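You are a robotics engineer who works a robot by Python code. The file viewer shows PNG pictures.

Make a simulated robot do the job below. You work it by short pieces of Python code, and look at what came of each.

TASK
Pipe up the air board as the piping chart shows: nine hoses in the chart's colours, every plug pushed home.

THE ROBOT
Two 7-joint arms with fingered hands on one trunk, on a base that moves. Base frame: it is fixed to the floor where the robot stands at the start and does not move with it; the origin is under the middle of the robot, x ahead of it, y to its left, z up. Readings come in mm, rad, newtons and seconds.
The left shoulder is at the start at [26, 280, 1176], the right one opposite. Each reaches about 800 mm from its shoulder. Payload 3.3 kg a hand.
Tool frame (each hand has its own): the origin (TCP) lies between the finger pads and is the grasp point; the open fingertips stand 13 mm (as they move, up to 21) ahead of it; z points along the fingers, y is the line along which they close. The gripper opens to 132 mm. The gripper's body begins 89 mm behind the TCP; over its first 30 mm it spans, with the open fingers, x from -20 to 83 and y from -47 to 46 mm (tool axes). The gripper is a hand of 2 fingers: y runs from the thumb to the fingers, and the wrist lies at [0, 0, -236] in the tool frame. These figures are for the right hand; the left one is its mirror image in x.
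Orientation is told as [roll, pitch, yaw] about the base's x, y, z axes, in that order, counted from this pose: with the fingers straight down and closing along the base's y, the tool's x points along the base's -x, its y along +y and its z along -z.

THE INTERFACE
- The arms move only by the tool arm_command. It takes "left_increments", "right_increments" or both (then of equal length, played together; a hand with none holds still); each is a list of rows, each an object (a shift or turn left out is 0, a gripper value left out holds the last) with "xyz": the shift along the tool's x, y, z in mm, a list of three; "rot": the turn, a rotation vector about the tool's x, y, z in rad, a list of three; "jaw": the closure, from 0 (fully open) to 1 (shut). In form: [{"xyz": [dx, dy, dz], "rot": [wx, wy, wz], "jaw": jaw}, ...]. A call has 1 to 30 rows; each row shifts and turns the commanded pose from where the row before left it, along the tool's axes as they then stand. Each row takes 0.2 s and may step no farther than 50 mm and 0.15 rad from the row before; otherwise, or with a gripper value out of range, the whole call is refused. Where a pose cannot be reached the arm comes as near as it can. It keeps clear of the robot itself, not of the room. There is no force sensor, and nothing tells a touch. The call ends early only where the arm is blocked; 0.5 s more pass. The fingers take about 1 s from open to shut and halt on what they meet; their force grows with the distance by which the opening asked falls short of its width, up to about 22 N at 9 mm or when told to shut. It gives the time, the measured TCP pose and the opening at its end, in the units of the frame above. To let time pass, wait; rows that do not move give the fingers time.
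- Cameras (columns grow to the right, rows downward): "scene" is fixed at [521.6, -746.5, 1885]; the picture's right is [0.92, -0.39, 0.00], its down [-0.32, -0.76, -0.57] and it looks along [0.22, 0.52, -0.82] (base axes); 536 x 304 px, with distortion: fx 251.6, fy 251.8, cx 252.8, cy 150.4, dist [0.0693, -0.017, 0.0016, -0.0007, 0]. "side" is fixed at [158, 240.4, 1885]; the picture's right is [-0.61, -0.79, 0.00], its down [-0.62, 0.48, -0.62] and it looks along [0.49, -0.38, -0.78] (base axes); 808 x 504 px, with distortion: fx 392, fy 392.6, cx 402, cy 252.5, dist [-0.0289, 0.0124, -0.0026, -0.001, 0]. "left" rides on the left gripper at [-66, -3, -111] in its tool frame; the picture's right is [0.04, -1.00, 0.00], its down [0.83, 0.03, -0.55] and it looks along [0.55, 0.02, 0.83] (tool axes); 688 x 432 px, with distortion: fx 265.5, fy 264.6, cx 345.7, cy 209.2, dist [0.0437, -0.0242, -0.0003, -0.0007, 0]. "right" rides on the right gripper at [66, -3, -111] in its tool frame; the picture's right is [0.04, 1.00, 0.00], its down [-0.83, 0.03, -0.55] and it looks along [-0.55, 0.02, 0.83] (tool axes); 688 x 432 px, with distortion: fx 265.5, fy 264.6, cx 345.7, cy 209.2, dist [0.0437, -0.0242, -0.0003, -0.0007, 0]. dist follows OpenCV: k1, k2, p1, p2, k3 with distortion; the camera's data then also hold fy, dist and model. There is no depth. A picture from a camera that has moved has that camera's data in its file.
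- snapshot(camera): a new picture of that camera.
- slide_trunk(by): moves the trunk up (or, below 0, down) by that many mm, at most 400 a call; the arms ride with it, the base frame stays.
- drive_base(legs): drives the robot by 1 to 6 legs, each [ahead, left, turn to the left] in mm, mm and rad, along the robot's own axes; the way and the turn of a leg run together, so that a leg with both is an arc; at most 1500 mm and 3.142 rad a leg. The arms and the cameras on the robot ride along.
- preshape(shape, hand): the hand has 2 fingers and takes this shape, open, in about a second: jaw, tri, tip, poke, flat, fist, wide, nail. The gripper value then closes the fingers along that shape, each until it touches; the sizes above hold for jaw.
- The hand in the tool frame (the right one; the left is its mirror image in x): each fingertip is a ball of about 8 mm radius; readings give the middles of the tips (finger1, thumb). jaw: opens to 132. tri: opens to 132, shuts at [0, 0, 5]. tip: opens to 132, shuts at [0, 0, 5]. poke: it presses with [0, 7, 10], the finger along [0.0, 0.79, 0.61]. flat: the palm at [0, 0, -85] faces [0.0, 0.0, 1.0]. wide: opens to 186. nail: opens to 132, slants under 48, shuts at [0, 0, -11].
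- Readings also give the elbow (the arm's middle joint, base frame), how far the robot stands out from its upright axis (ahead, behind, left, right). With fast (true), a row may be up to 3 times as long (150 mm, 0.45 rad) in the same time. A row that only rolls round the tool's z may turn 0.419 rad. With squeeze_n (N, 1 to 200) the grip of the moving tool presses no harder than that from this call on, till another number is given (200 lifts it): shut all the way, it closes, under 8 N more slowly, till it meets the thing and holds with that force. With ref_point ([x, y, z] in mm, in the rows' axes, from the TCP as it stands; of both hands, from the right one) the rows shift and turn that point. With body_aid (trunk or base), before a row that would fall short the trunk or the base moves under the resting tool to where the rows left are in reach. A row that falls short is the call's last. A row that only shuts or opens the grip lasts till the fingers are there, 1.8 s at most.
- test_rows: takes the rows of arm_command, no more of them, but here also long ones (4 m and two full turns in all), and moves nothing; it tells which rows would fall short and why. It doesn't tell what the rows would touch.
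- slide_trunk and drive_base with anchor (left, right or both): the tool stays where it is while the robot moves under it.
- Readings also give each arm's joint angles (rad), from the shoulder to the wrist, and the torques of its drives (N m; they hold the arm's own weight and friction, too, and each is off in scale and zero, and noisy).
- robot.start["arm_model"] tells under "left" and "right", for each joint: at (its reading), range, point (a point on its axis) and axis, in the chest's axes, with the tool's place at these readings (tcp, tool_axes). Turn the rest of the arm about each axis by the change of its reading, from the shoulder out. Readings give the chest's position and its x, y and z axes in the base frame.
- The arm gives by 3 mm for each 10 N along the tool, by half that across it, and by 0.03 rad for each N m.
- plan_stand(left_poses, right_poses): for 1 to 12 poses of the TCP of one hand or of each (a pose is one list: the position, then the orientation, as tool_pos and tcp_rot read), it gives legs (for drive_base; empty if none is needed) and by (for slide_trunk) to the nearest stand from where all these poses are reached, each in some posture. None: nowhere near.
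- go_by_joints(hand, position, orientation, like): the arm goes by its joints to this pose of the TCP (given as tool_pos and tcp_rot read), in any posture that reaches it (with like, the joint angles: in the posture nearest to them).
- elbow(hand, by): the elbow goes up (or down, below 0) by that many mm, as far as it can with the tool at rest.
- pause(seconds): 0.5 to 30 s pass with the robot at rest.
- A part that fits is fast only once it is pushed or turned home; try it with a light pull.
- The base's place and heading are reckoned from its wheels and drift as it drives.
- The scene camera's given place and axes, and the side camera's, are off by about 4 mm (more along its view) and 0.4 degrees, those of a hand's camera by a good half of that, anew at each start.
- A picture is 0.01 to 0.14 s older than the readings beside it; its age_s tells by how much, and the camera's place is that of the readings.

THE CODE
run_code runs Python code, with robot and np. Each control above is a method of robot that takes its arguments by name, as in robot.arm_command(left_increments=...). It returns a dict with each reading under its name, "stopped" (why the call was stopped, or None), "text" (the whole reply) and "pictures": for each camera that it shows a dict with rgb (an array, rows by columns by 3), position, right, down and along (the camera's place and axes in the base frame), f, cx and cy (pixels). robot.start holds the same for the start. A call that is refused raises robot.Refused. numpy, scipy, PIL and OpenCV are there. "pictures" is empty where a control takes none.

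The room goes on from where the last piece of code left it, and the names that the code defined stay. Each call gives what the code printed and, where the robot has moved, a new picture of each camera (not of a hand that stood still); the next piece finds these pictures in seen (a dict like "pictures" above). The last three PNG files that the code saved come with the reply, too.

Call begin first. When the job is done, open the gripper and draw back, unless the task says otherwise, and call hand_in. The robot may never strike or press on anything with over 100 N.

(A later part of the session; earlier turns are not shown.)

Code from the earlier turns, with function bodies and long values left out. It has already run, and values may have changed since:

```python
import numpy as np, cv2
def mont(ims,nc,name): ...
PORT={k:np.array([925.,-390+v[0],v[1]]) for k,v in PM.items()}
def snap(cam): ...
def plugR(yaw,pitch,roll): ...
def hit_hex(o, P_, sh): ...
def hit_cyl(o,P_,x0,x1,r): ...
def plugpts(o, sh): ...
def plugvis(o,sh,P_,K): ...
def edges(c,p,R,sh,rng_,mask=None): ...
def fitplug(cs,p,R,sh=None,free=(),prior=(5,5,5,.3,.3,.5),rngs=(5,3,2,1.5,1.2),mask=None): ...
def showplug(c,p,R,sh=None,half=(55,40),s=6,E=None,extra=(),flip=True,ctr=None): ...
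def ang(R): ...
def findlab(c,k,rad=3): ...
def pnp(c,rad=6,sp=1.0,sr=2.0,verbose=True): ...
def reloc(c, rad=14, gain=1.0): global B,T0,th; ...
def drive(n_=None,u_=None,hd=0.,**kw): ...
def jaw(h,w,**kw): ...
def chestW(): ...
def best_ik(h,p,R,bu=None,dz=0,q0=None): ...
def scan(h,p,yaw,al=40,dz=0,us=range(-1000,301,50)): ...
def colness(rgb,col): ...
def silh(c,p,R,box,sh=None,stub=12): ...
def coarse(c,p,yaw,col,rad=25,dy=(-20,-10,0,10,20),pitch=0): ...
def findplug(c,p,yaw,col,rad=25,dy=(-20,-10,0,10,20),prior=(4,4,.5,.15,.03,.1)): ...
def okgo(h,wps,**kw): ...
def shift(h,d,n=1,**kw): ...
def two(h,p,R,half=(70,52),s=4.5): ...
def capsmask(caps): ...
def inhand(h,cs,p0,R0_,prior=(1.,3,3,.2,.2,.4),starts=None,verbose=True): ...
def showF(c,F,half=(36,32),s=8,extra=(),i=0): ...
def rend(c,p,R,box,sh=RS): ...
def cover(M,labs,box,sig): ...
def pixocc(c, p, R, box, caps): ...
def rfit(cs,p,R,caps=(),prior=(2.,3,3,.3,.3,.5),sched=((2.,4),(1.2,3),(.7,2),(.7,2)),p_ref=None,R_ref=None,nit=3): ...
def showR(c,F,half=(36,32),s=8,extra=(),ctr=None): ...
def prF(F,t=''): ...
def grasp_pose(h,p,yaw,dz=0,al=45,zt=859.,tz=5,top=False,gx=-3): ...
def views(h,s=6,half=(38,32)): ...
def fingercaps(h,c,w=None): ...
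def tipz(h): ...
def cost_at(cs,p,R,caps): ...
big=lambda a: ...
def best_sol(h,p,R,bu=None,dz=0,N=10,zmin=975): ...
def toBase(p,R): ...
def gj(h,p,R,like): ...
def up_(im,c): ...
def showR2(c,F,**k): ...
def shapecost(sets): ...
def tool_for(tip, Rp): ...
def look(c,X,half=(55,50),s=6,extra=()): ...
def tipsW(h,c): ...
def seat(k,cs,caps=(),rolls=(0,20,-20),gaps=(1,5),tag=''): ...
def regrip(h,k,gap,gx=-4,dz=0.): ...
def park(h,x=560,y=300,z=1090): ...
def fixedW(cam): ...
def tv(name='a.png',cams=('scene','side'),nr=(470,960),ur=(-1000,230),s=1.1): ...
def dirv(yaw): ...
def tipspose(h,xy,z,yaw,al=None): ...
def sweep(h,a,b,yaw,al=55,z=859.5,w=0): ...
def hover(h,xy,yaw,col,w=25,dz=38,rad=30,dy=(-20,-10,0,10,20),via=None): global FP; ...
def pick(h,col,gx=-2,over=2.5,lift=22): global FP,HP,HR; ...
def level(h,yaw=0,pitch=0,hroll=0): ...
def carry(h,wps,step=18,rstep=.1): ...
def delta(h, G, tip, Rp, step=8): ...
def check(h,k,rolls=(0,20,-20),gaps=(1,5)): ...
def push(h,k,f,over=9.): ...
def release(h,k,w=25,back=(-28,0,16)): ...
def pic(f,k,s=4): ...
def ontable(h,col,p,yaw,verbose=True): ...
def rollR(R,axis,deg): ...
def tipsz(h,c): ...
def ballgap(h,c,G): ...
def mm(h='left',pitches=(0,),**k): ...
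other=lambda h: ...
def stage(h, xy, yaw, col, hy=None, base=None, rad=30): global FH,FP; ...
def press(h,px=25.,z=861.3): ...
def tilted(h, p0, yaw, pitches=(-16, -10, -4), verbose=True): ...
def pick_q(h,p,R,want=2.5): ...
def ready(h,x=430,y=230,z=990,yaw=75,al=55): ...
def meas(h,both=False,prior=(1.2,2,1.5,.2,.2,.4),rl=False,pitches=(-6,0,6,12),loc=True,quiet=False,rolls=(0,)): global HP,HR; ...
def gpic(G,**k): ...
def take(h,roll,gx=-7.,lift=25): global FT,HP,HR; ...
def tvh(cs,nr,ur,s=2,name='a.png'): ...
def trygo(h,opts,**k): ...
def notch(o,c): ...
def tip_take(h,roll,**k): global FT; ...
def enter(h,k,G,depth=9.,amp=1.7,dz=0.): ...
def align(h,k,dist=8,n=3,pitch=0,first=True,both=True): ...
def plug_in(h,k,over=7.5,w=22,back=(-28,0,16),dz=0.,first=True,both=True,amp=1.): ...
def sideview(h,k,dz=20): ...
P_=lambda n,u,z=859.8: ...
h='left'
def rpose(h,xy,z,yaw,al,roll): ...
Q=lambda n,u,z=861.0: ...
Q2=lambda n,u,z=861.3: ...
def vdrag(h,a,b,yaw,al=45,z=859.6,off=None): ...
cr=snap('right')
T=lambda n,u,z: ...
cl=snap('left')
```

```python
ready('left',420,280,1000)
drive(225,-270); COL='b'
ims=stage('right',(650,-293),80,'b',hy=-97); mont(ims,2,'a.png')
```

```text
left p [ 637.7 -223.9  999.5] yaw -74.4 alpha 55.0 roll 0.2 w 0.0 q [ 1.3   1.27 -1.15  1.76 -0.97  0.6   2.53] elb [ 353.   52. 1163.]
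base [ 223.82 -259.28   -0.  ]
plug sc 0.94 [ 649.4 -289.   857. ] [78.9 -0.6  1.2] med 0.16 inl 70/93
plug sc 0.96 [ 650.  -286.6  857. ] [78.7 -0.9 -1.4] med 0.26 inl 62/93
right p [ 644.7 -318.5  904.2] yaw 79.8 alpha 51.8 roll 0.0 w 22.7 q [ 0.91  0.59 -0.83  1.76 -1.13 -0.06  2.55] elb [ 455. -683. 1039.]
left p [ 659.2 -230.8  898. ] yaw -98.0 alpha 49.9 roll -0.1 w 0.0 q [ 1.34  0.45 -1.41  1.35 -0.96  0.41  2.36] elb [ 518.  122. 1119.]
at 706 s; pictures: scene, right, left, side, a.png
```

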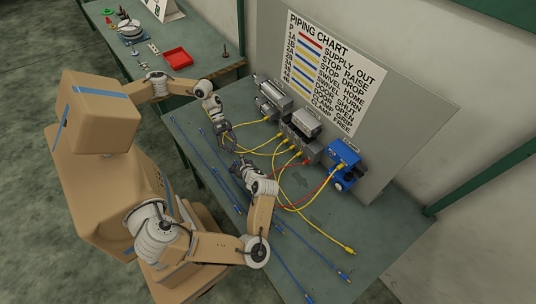

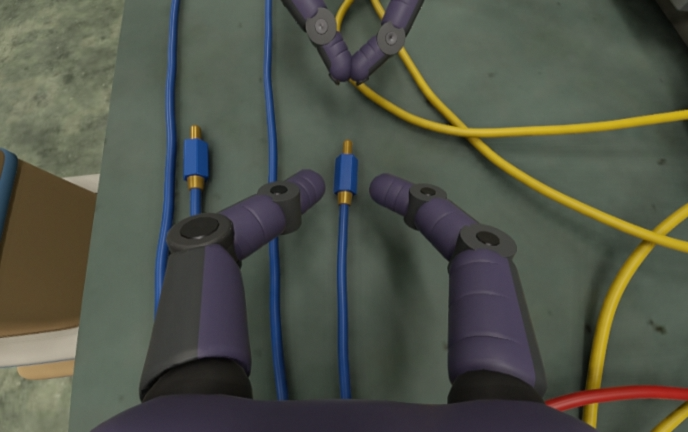

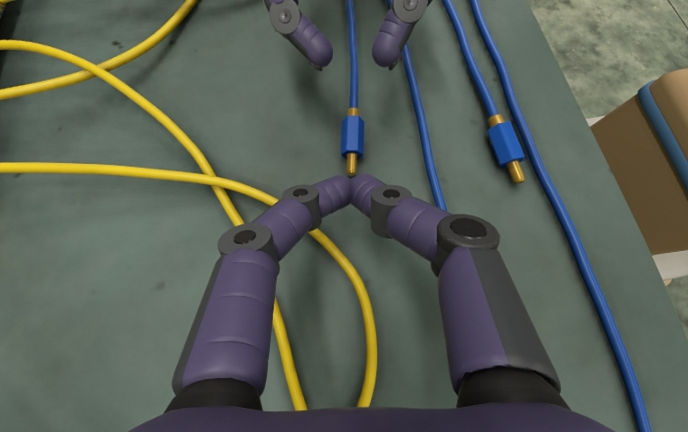

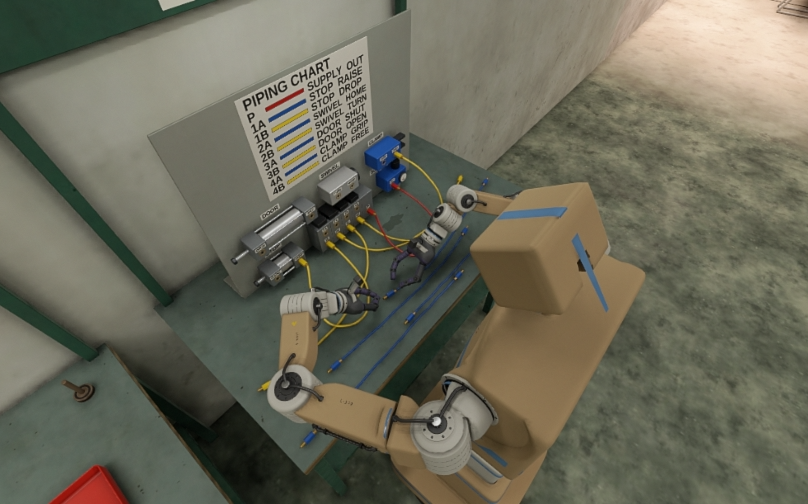

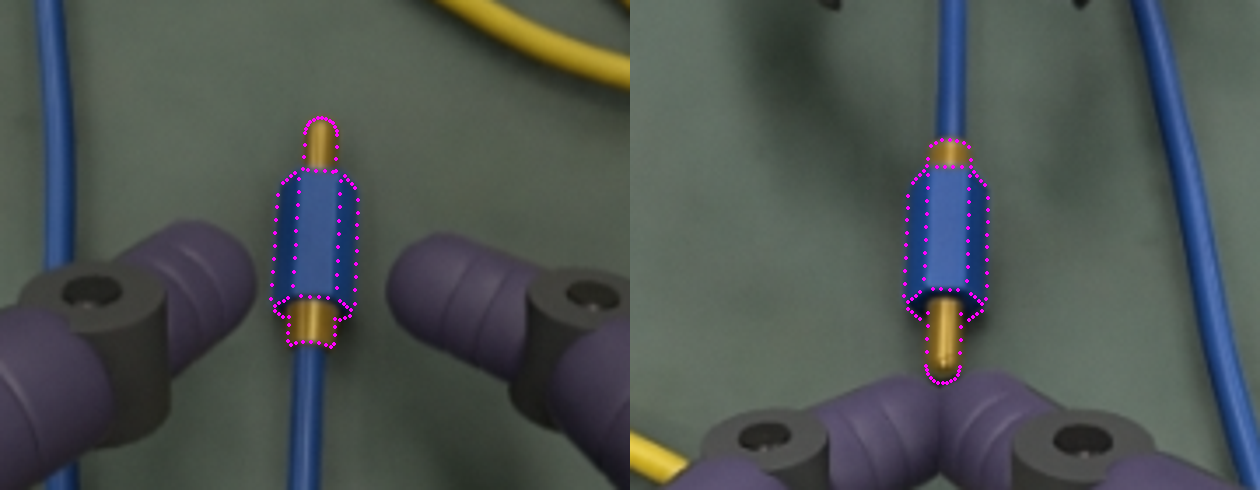

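```python
G=tip_take('right',12)
```

```text
notch x 350.0 off 0.6
helper tips [ 656.5 -262.3  861.8] want [ 654.9 -262. ] dtorque [-1.55 -0.34 -0.39]
tilted [ 650.4 -287.   860.5] [ 78.9 -16.3  -0.9] cost 0.08 slide z 2.2
tilted [ 651.7 -288.5  860.6] [ 79.  -17.   -0.2] cost 0.08 slide z 1.1
tips-target [-0.5 -0.7  1.4]
[0] tip [ 656.6 -258.8  876.8] ang [ 80.2 -10.5  -3.9] cost 0.14 gx -10.5 e 4.8 flat 16 w 10.9 seen 1.0
at 716 s; pictures: scene, right, left, side, a.png
```

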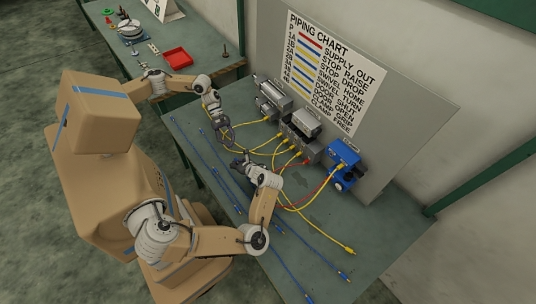

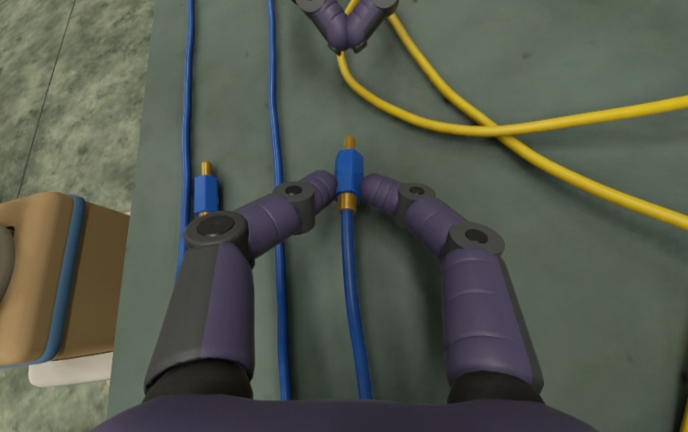

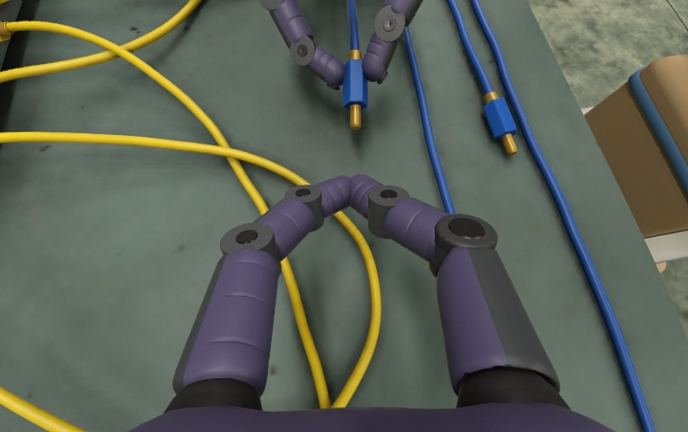

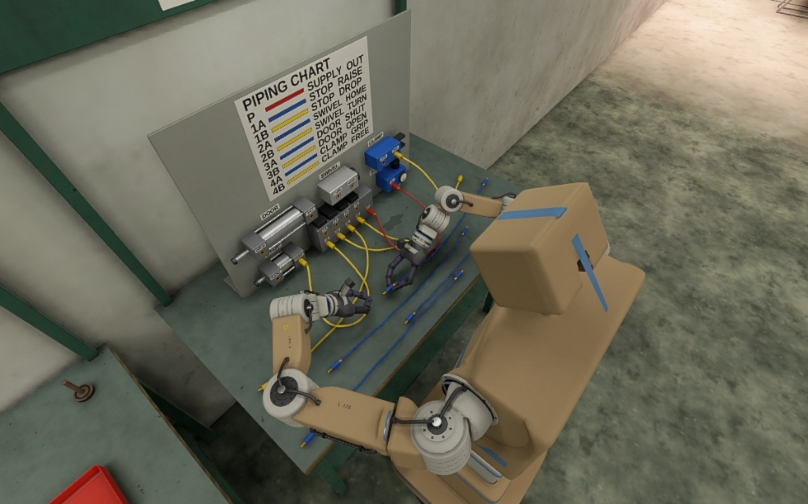

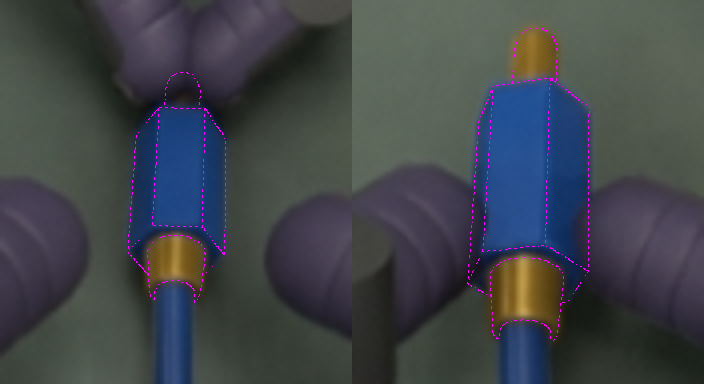

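```python
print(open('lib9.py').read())
G=meas('right',both=True,pitches=(0,),loc=False,prior=(1.5,2,1.5,.2,.2,.6))
mont([gpic(G,s=8),showR2(G['cs'][1],G,s=8,half=(44,48))],2,'a.png')
```

```text
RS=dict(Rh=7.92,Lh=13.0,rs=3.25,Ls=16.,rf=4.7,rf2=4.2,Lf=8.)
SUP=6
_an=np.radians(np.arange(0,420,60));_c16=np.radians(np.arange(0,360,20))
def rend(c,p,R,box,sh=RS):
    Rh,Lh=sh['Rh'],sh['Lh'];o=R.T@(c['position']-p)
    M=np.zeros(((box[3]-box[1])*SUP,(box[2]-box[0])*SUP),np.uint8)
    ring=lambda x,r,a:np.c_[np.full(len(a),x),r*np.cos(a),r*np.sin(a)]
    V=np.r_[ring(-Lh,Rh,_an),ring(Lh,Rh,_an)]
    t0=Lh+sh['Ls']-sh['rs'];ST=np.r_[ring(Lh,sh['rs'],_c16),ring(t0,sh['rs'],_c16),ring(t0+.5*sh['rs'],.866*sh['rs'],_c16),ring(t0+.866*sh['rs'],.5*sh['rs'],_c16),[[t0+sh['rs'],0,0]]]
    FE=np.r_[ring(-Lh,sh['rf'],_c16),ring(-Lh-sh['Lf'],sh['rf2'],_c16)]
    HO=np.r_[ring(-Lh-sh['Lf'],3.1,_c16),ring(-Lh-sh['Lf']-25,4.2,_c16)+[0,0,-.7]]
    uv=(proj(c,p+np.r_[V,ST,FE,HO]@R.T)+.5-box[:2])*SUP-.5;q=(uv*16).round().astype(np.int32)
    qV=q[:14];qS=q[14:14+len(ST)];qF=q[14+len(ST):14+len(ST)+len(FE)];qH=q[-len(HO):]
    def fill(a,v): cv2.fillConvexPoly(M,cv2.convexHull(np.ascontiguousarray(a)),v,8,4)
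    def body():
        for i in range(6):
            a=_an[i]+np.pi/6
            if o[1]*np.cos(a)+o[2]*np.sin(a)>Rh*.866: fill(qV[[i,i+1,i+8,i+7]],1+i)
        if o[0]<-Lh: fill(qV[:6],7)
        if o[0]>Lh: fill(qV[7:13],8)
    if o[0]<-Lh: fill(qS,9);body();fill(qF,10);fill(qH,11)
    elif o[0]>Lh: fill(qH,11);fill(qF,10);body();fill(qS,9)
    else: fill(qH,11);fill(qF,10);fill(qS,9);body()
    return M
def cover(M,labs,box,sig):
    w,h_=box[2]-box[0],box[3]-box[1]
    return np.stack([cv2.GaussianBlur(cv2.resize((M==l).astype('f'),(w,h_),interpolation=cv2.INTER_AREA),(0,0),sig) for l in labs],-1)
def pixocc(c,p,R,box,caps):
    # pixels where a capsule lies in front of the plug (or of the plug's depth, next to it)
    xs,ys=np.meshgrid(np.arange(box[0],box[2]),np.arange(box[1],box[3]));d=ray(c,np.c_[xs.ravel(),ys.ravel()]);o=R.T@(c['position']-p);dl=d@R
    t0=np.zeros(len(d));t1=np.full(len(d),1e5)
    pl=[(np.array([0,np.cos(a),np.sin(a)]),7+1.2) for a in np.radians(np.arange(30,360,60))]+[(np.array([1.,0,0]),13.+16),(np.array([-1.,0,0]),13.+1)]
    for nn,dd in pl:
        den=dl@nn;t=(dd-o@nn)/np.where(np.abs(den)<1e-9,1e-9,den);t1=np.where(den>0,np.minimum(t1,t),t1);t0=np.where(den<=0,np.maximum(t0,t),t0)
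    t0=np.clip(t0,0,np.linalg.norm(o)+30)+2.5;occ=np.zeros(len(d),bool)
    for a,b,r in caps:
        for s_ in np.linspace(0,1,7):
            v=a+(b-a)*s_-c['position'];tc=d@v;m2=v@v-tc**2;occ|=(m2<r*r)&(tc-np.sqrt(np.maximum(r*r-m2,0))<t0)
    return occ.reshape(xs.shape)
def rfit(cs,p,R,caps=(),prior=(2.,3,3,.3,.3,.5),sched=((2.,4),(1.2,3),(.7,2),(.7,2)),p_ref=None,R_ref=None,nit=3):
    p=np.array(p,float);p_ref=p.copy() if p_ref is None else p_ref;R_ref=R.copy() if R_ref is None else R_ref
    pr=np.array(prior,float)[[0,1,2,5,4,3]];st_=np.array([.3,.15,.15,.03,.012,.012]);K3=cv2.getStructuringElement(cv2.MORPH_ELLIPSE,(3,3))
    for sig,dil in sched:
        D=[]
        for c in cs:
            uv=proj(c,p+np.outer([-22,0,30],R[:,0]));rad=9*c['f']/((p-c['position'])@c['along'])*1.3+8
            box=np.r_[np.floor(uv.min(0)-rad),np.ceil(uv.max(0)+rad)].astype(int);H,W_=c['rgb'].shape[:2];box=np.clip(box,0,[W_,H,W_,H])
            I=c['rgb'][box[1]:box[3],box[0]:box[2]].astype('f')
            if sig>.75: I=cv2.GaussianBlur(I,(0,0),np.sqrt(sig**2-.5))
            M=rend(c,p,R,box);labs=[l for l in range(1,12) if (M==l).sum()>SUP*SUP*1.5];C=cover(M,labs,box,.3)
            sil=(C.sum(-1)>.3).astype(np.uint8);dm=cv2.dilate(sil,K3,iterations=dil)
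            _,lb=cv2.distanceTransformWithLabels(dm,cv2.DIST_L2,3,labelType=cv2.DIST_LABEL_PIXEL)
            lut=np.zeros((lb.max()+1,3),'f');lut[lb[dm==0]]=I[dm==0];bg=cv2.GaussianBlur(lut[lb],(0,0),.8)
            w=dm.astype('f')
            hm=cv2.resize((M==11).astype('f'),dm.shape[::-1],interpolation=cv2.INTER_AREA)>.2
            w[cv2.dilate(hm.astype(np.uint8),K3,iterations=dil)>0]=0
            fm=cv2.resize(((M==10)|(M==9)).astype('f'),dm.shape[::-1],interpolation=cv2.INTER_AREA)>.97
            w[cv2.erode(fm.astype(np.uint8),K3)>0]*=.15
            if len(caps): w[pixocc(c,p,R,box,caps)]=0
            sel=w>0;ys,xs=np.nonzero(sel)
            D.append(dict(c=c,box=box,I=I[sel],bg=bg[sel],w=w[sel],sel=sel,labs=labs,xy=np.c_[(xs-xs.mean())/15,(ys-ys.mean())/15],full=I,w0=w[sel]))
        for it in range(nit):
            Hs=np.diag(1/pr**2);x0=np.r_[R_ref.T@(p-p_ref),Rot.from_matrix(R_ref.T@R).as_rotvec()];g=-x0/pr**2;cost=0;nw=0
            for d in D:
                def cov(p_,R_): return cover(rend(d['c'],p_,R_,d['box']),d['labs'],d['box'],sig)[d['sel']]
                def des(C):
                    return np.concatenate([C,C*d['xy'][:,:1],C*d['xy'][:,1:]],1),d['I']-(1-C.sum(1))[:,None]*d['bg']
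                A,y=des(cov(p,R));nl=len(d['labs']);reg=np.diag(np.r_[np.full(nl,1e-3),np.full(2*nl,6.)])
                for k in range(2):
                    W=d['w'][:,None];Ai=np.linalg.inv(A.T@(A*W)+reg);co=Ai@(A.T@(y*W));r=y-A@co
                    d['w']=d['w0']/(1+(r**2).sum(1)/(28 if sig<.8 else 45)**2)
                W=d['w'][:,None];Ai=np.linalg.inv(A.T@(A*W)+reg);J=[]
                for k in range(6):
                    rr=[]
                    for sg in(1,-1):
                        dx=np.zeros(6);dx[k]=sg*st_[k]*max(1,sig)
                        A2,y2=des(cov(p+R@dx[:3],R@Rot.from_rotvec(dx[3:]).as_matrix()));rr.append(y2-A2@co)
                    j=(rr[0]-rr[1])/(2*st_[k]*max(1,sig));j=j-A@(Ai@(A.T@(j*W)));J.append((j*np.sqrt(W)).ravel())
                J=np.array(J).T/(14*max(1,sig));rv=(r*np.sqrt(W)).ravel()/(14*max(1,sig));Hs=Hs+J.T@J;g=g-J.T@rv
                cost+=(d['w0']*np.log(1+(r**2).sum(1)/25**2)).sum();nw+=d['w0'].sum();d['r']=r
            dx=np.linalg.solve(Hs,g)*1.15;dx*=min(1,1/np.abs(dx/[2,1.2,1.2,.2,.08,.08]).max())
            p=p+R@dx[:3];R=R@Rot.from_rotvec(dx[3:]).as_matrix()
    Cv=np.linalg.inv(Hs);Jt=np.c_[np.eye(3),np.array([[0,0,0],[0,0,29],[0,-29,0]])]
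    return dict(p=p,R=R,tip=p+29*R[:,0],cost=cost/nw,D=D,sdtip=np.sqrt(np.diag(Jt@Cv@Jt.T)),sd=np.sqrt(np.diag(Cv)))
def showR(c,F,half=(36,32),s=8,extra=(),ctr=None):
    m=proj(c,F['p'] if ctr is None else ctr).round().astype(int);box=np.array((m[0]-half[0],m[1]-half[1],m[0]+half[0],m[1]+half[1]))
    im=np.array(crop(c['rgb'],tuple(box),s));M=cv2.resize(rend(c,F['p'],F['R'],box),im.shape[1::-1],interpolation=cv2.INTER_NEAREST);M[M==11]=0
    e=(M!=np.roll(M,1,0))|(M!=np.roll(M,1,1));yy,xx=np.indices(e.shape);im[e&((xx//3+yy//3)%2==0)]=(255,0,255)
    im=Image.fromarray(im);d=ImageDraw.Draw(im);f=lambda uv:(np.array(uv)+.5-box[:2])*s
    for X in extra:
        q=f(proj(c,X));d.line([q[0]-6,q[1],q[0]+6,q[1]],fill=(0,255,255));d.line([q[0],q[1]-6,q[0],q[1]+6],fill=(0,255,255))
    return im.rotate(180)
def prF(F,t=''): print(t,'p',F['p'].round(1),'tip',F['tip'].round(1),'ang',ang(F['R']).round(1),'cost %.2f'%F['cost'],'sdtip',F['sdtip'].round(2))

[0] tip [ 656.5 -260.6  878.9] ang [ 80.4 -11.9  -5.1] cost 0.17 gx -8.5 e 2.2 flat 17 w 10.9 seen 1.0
at 716 s; pictures: a.png
```

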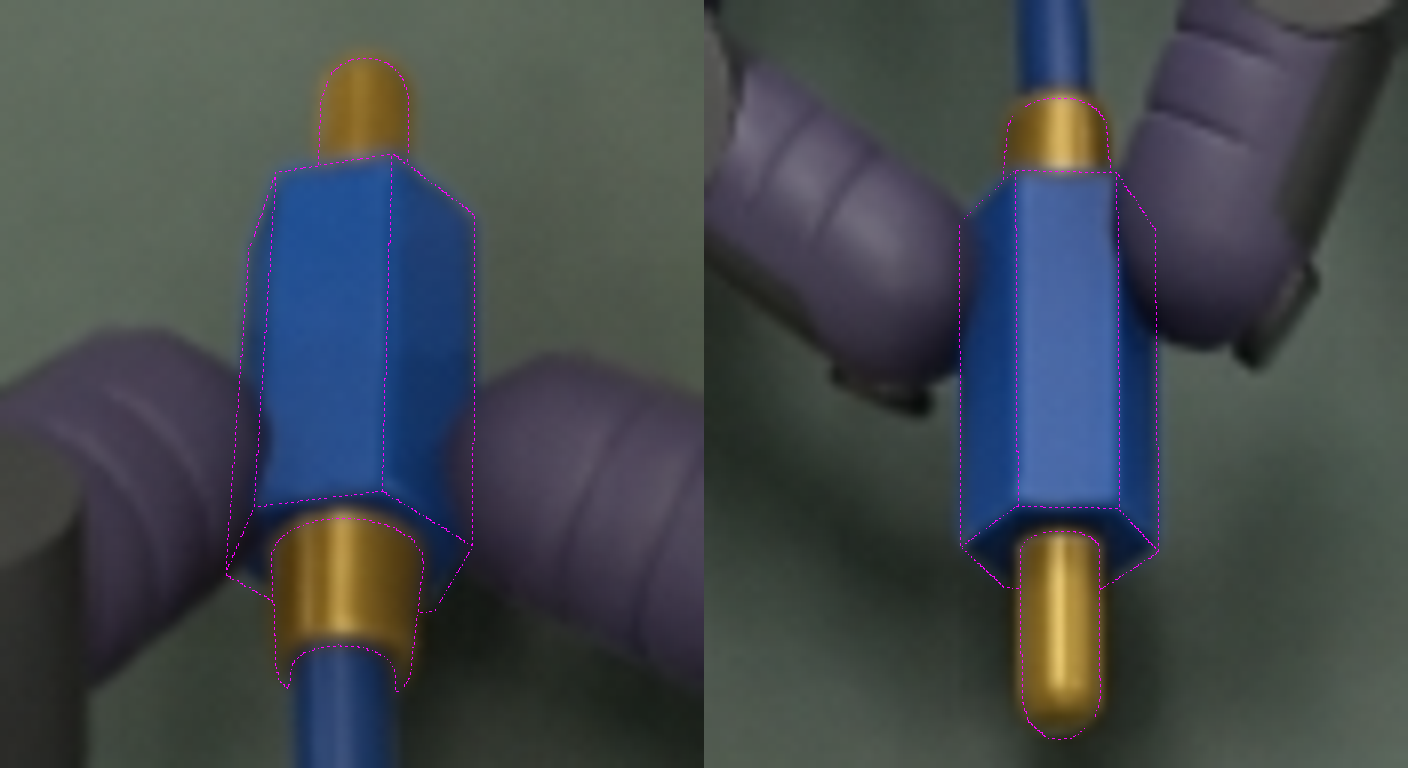

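```python
ready('left',430,270,1010)
carry('right',[(660,-285,930,78),(700,-290,985,68)])
G=meas('right',pitches=(0,5),loc=False)
drive(250,-238)
carry('right',[(800,-370,990,30),(845,-438,960,0)])
sideview('right','4A',dz=20)
G=meas('right',rl=True,pitches=(0,5)); mont([gpic(G)],1,'a.png')
```

```text
left p [ 652.9   12.2 1007.5] yaw -74.6 alpha 55.1 roll 0.2 w 0.0 q [ 1.32  1.24 -1.12  1.74 -1.02  0.59  2.54] elb [ 373.  290. 1162.]
right p [ 694.2 -301.7  989.6] yaw 68.7 alpha 64.2 roll -0.0 w 10.9 q [ 0.9   0.56 -0.68  1.81 -1.03 -0.13  2.7 ] elb [ 464. -679. 1031.]
[0] tip [ 710.6 -261.8  985.5] ang [ 67.8   2.6 -16.8] cost 0.19 gx -9.8 e 3.9 flat 17 w 10.9 seen 1.0
base [ 250.44 -234.75   -0.  ]
right p [ 832.2 -437.4  965.4] yaw 1.0 alpha 61.4 roll 0.0 w 10.5 q [ 0.68  0.47 -0.69  1.92 -0.25 -1.28  2.61] elb [ 460. -632.  985.]
left p [ 798.2 -244.2  956.9] yaw -61.8 alpha 74.8 roll 0.1 w 49.1 q [ 1.    0.48 -1.13  1.49 -0.39  0.    2.58] elb [ 510.  152. 1041.]
pnp right 13 d [ 1.6 -4.   0.7 -0.6  2.2 -2.9] rms 0.06
[13] tip [ 871.5 -442.4  966.1] ang [  0.9   0.9 -16.2] cost 0.39 gx -6.2 e -1.9 flat 16 w 10.5 seen 1.0
at 728 s; pictures: scene, right, left, side, a.png
```

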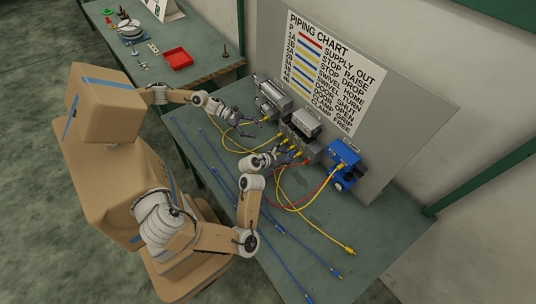

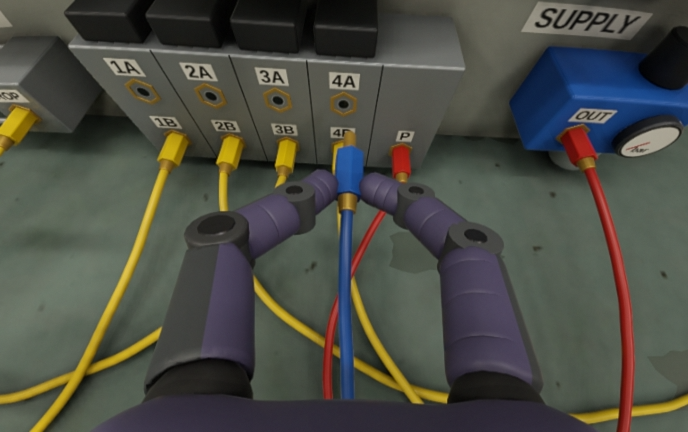

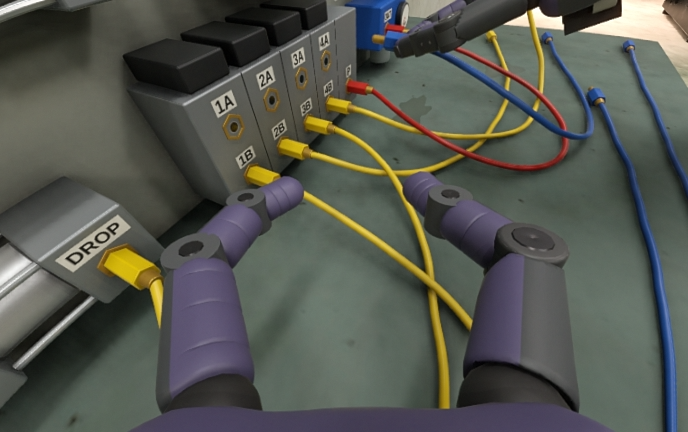

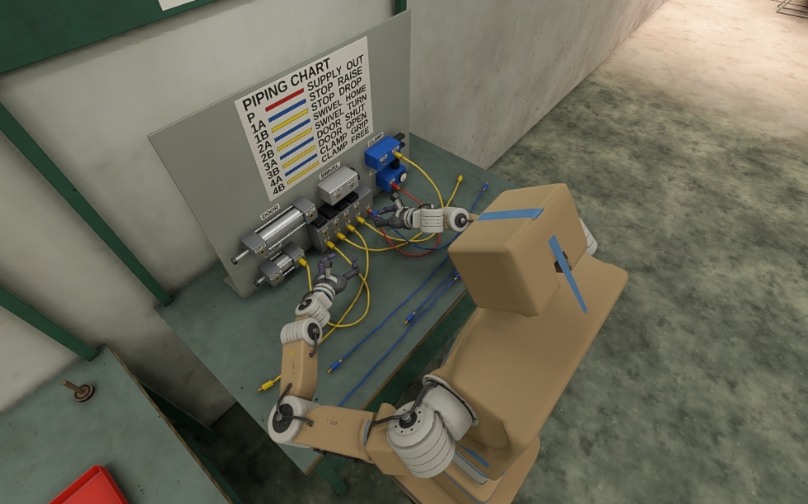

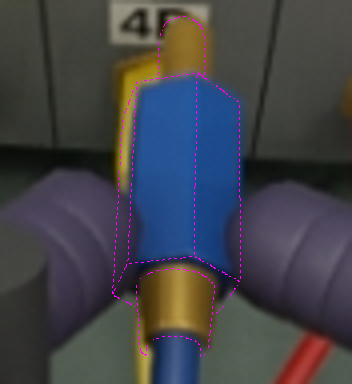

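```python
G=align('right','4A',first=True,n=3,both=True)
mont([gpic(G,extra=[PORT['4A']],ctr=G['tip'],s=7),showR2(G['cs'][1],G,s=7,half=(44,48),extra=[PORT['4A']])],2,'a.png')
```

```text
pnp right 13 d [ 0.2  0.   0.7 -0.6  2.2  0. ] rms 0.06
[13] tip [ 870.8 -442.3  966.8] ang [  1.1   0.4 -15.9] cost 0.38 gx -5.5 e -2.9 flat 16 w 10.5 seen 1.0
[12] tip [ 920.5 -439.   935.5] ang [ -0.4   2.6 -21.1] cost 0.21 gx -8.7 e 1.9 flat 21 w 10.5 seen 1.0
[13] tip [ 916.6 -437.6  937.2] ang [ -0.2  -0.4 -21.7] cost 0.19 gx -8.6 e 1.7 flat 22 w 10.5 seen 1.0
at 731 s; pictures: scene, right, side, a.png
```

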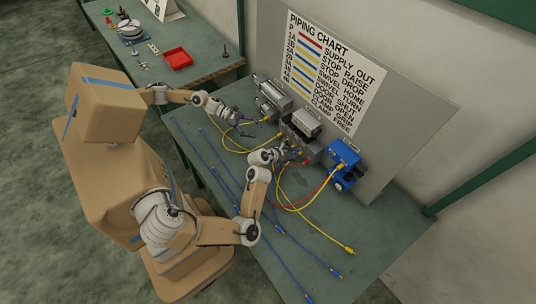

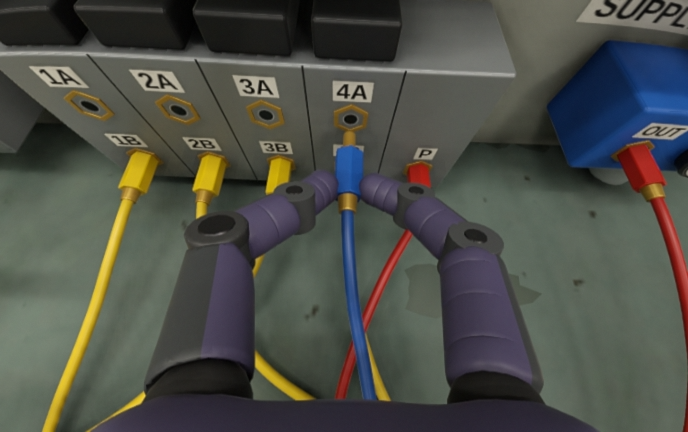

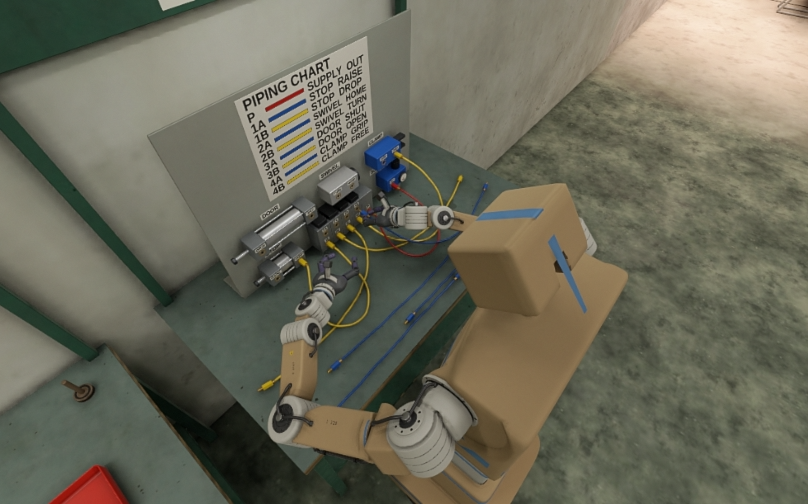

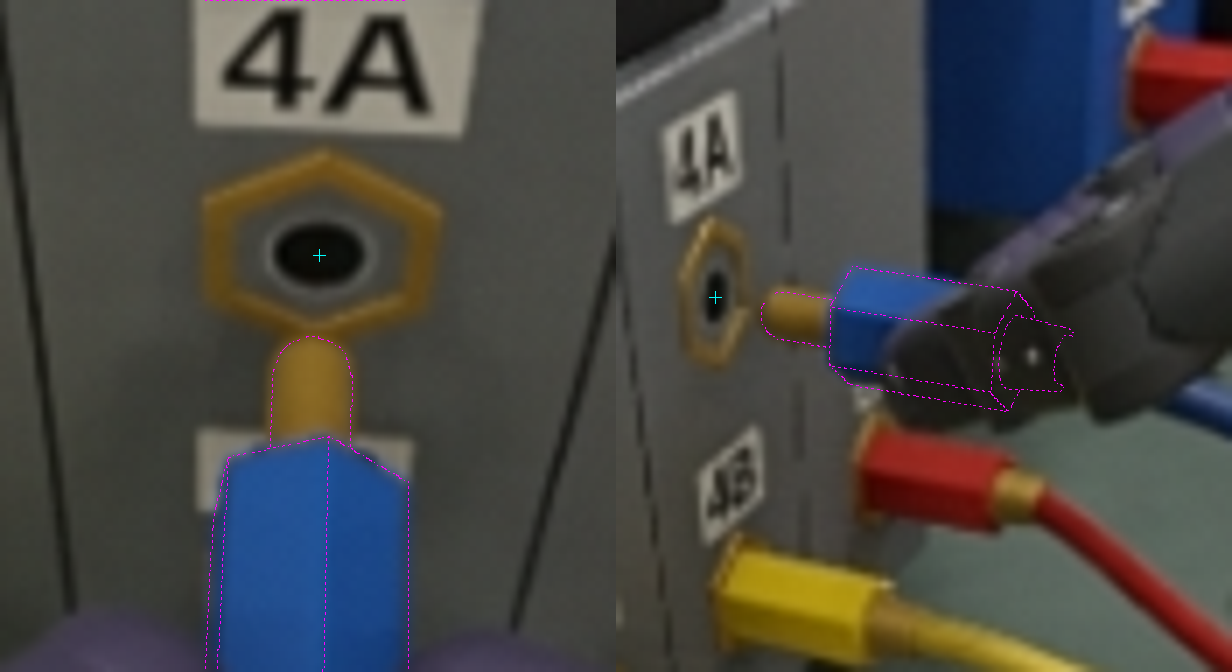

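```python
plug_in('right','4A',first=False)
```

```text
[13] tip [ 916.6 -437.6  937.1] ang [ -0.2  -0.5 -22. ] cost 0.19 gx -8.6 e 1.6 flat 22 w 10.5 seen 1.0
[11] 4A gap 7.0 off [ 0.1 -0. ] ang [ -0.4  -1.2 -22.6] cost 0.20
    tips-port [-29.    1.4   3. ] w 10.4
[9] 4A gap 0.1 off [0.1 0. ] ang [ -0.1  -1.1 -21.3] cost 0.25
    tips-port [-20.    1.6   2. ] w 11.7
[12] 4A gap 0.1 off [-0.1  0.1] ang [ -0.3  -1.1 -29.2] cost 0.25
    tips-port [-45.7   0.3  19.6] w 21.6
right p [ 876.3 -438.3  959.5] yaw 0.2 alpha 58.6 roll 0.1 w 21.6 q [ 0.76  0.35 -0.64  1.69 -0.28 -1.24  2.54] elb [ 483. -600.  992.]
at 740 s; pictures: scene, right, side, a.png
```

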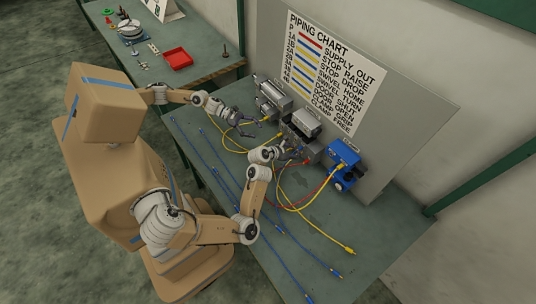

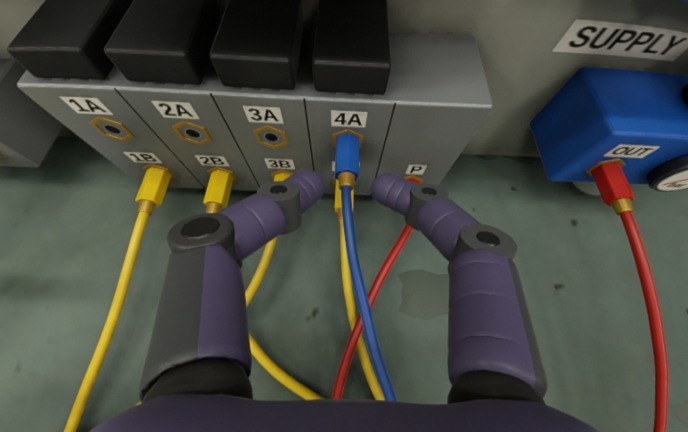

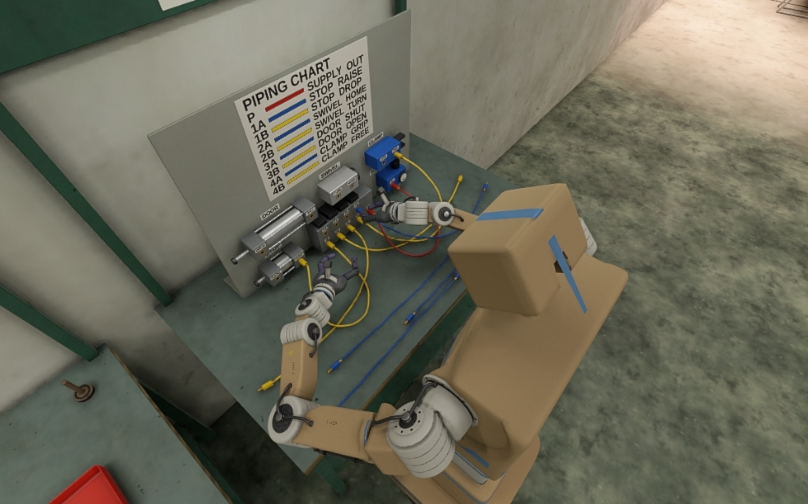

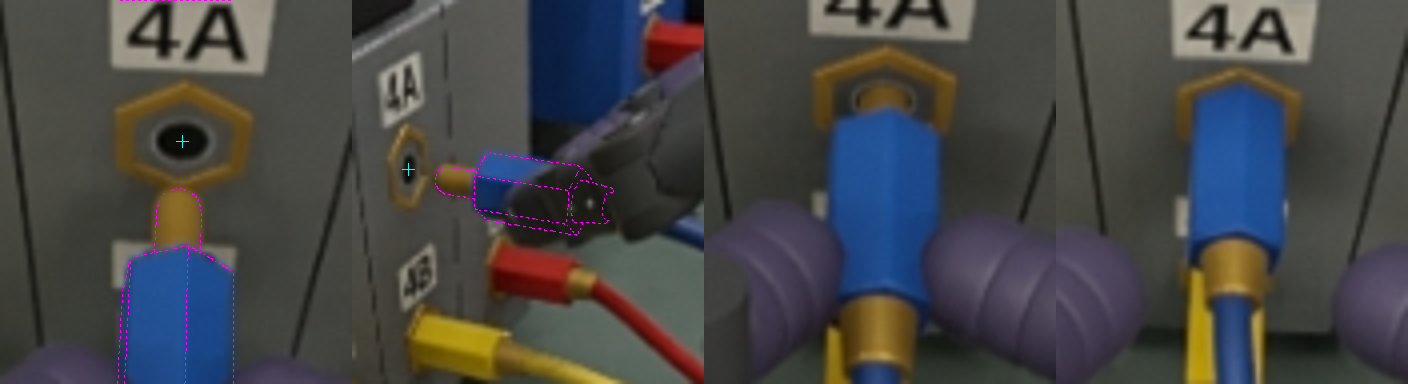

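```python
shift('right',[-40,0,60],2)
c=snap('left');im=look(c,PORT['4A']-[15,0,0],half=(40,30),s=8);mont([im],1,'b.png')
ready('right',380,290,1020); ready('left',380,290,1020)
drive(205,-650)
cl,cr=snap('left'),snap('right')
tvh([cl,cr],(480,860),(-1000,-400),s=1.8)
```

```text
right p [ 633.9 -527.2 1019.7] yaw 74.9 alpha 55.2 roll 0.2 w 21.4 q [ 1.23  1.4  -1.01  1.92 -0.99  0.64  2.59] elb [ 347. -800. 1168.]
left p [ 633.5   52.  1024. ] yaw -75.1 alpha 55.2 roll -0.1 w 49.2 q [ 1.2   1.41 -0.98  1.9  -1.01  0.66  2.58] elb [ 351.  326. 1172.]
base [ 207.6  -650.98   -0.  ]
at 750 s; pictures: scene, right, left, side, b.png, a.png
```

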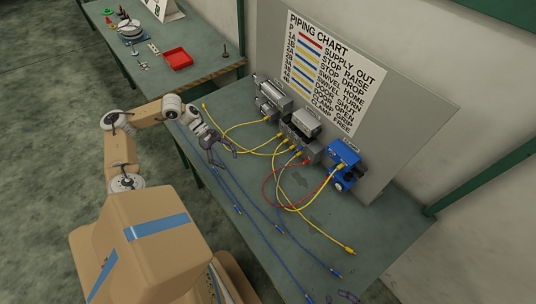

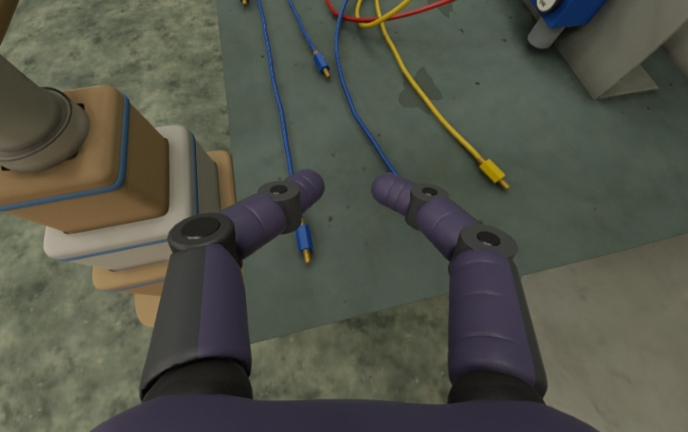

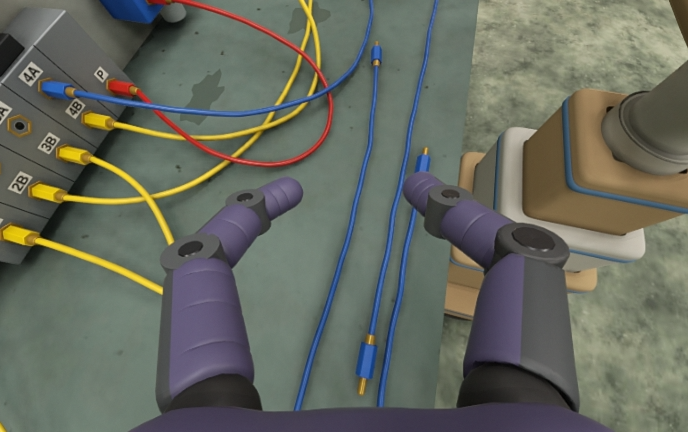

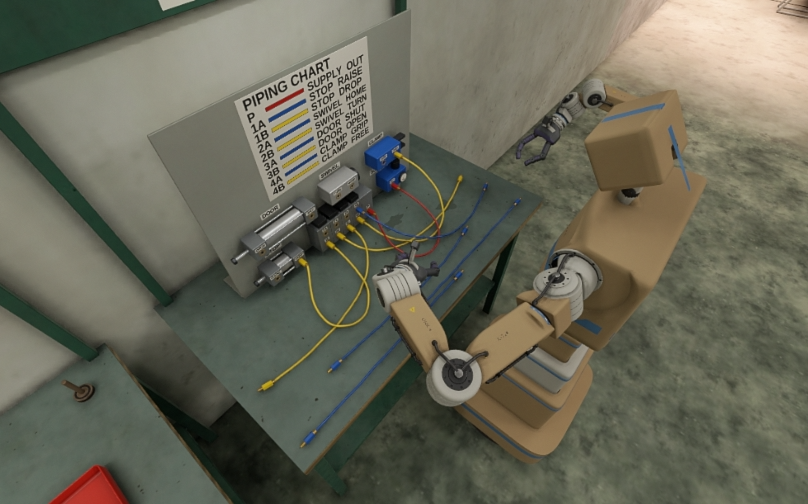

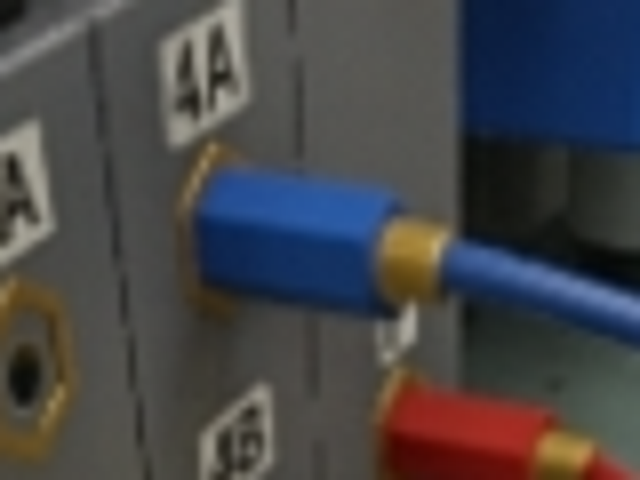

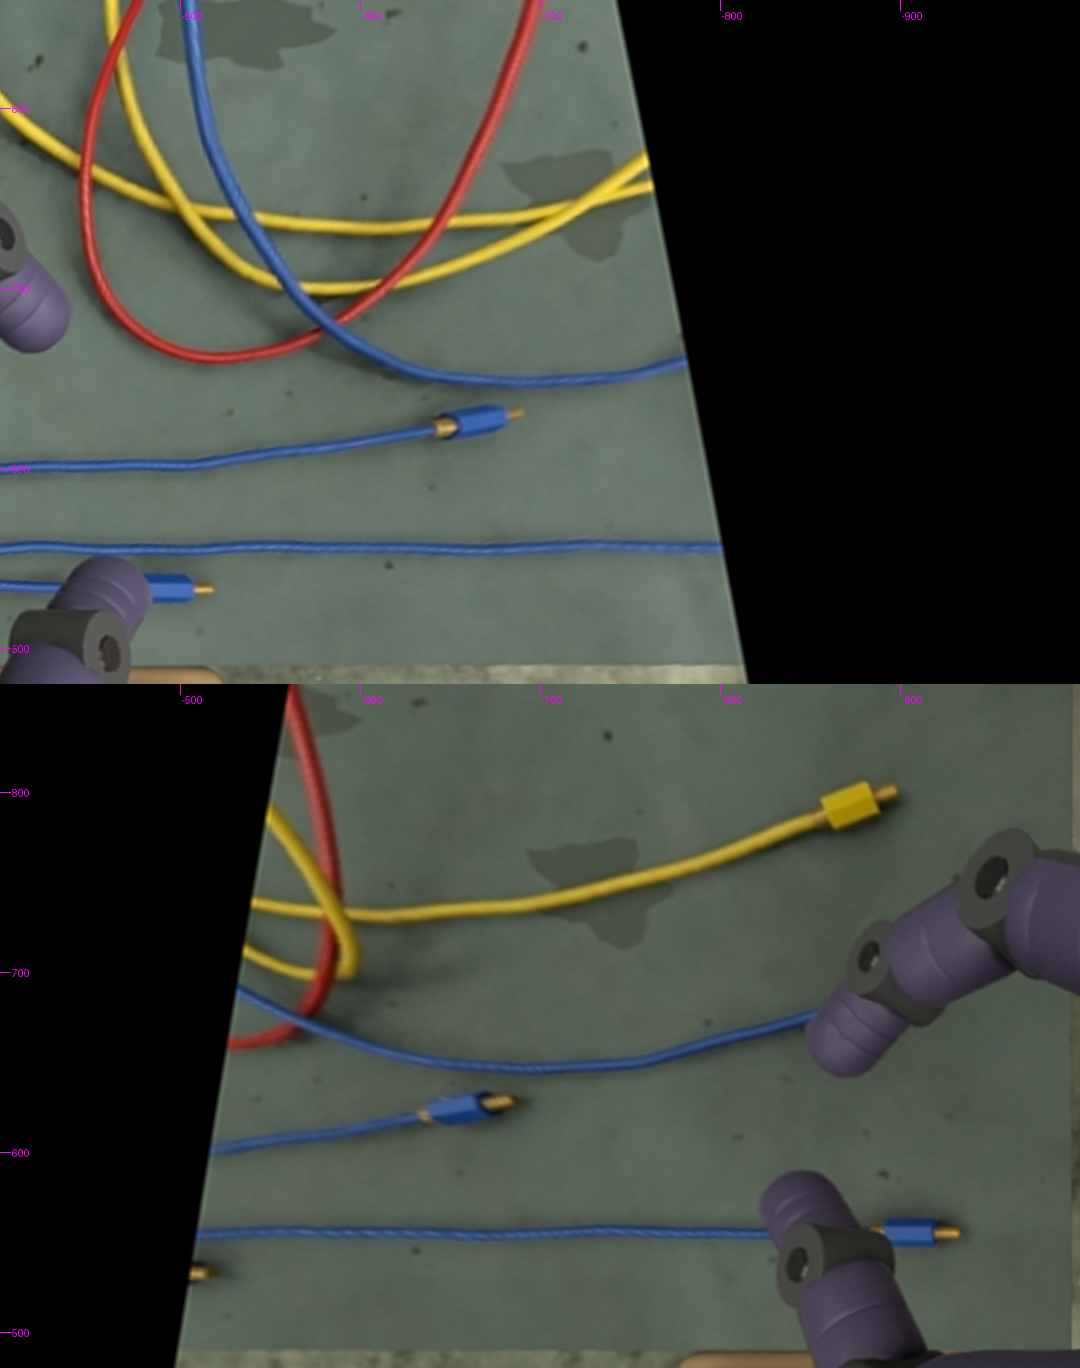

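```python
ims=stage('left',(625,-658),-78,'b',hy=98,rad=15); mont(ims,2,'a.png')
```

```text
plug sc 0.86 [ 624.5 -658.2  857. ] [-79.4  -0.3   1. ] med 0.15 inl 80/95
plug sc 0.92 [ 624.3 -659.8  857. ] [-79.5  -0.2   1.8] med 0.20 inl 64/85
left p [ 619.6 -631.5  902.6] yaw -78.2 alpha 52.1 roll -0.1 w 21.7 q [ 1.11  0.61 -1.21  1.84 -0.84 -0.1   2.75] elb [ 462. -223. 1074.]
right p [ 636.8 -715.4  897.1] yaw 96.6 alpha 49.8 roll -0.0 w 0.0 q [ 1.28  0.56 -1.31  1.43 -1.04  0.38  2.33] elb [  486. -1061.  1107.]
at 758 s; pictures: scene, right, left, side, a.png
```

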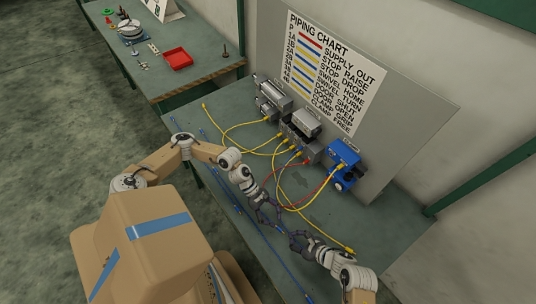

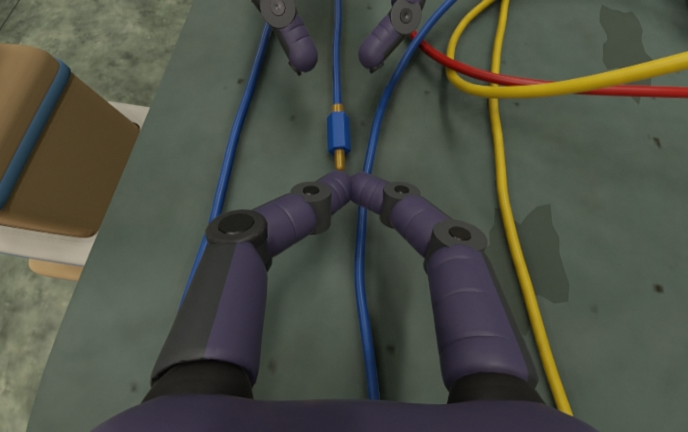

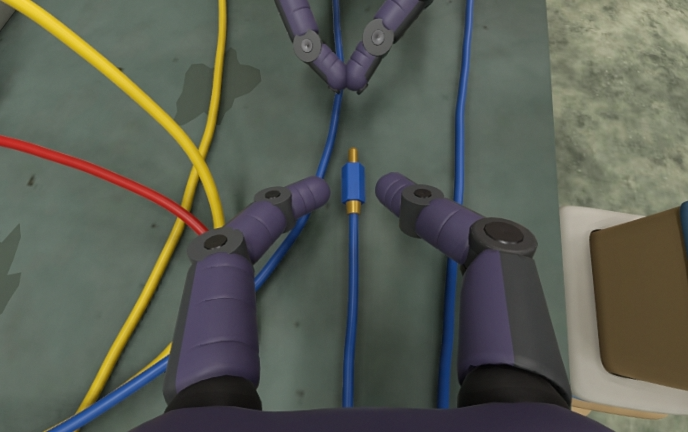

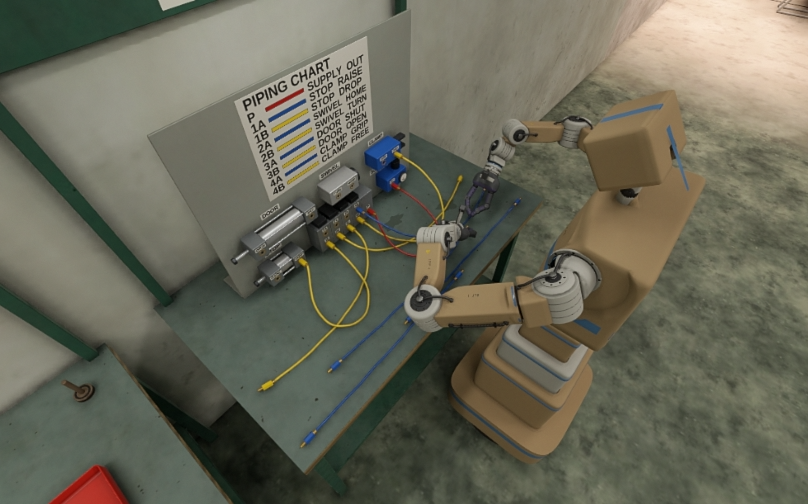

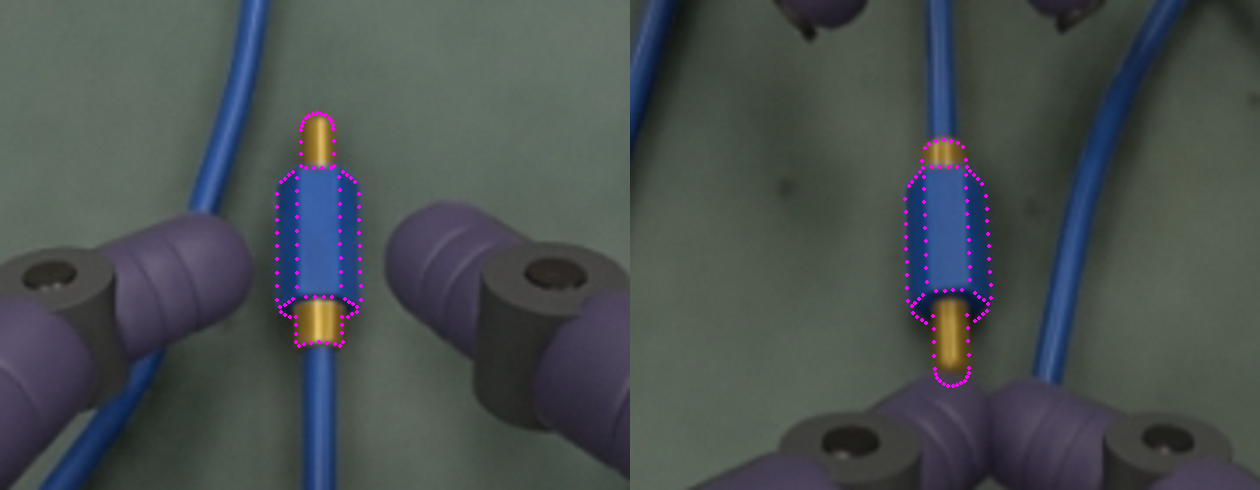

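```python
G=tip_take('left',12)
G=meas('left',both=True,pitches=(0,),loc=False,prior=(1.5,2,1.5,.2,.2,.6))
```

```text
notch x 350.5 off 2.2
helper tips [ 625.8 -685.5  863.7] want [ 628.9 -684.4] dtorque [-1.16  0.2  -0.34]
tilted [ 624.4 -659.1  859.2] [-81.8  -9.9   0.8] cost 0.14 slide z 1.4
tilted [ 623.9 -659.4  859.2] [-83.5  -9.6   1.7] cost 0.14 slide z 0.9
tips-target [-0.8 -1.7  3. ]
[0] tip [ 627.3 -686.4  874.5] ang [-84.3  -6.3   1.9] cost 0.18 gx -5.4 e 4.5 flat 10 w 13.1 seen 1.0
[0] tip [ 626.7 -686.2  874.5] ang [-84.5  -7.1   1.9] cost 0.22 gx -5.2 e 4.0 flat 10 w 13.1 seen 1.0
at 768 s; pictures: scene, right, left, side, a.png
```

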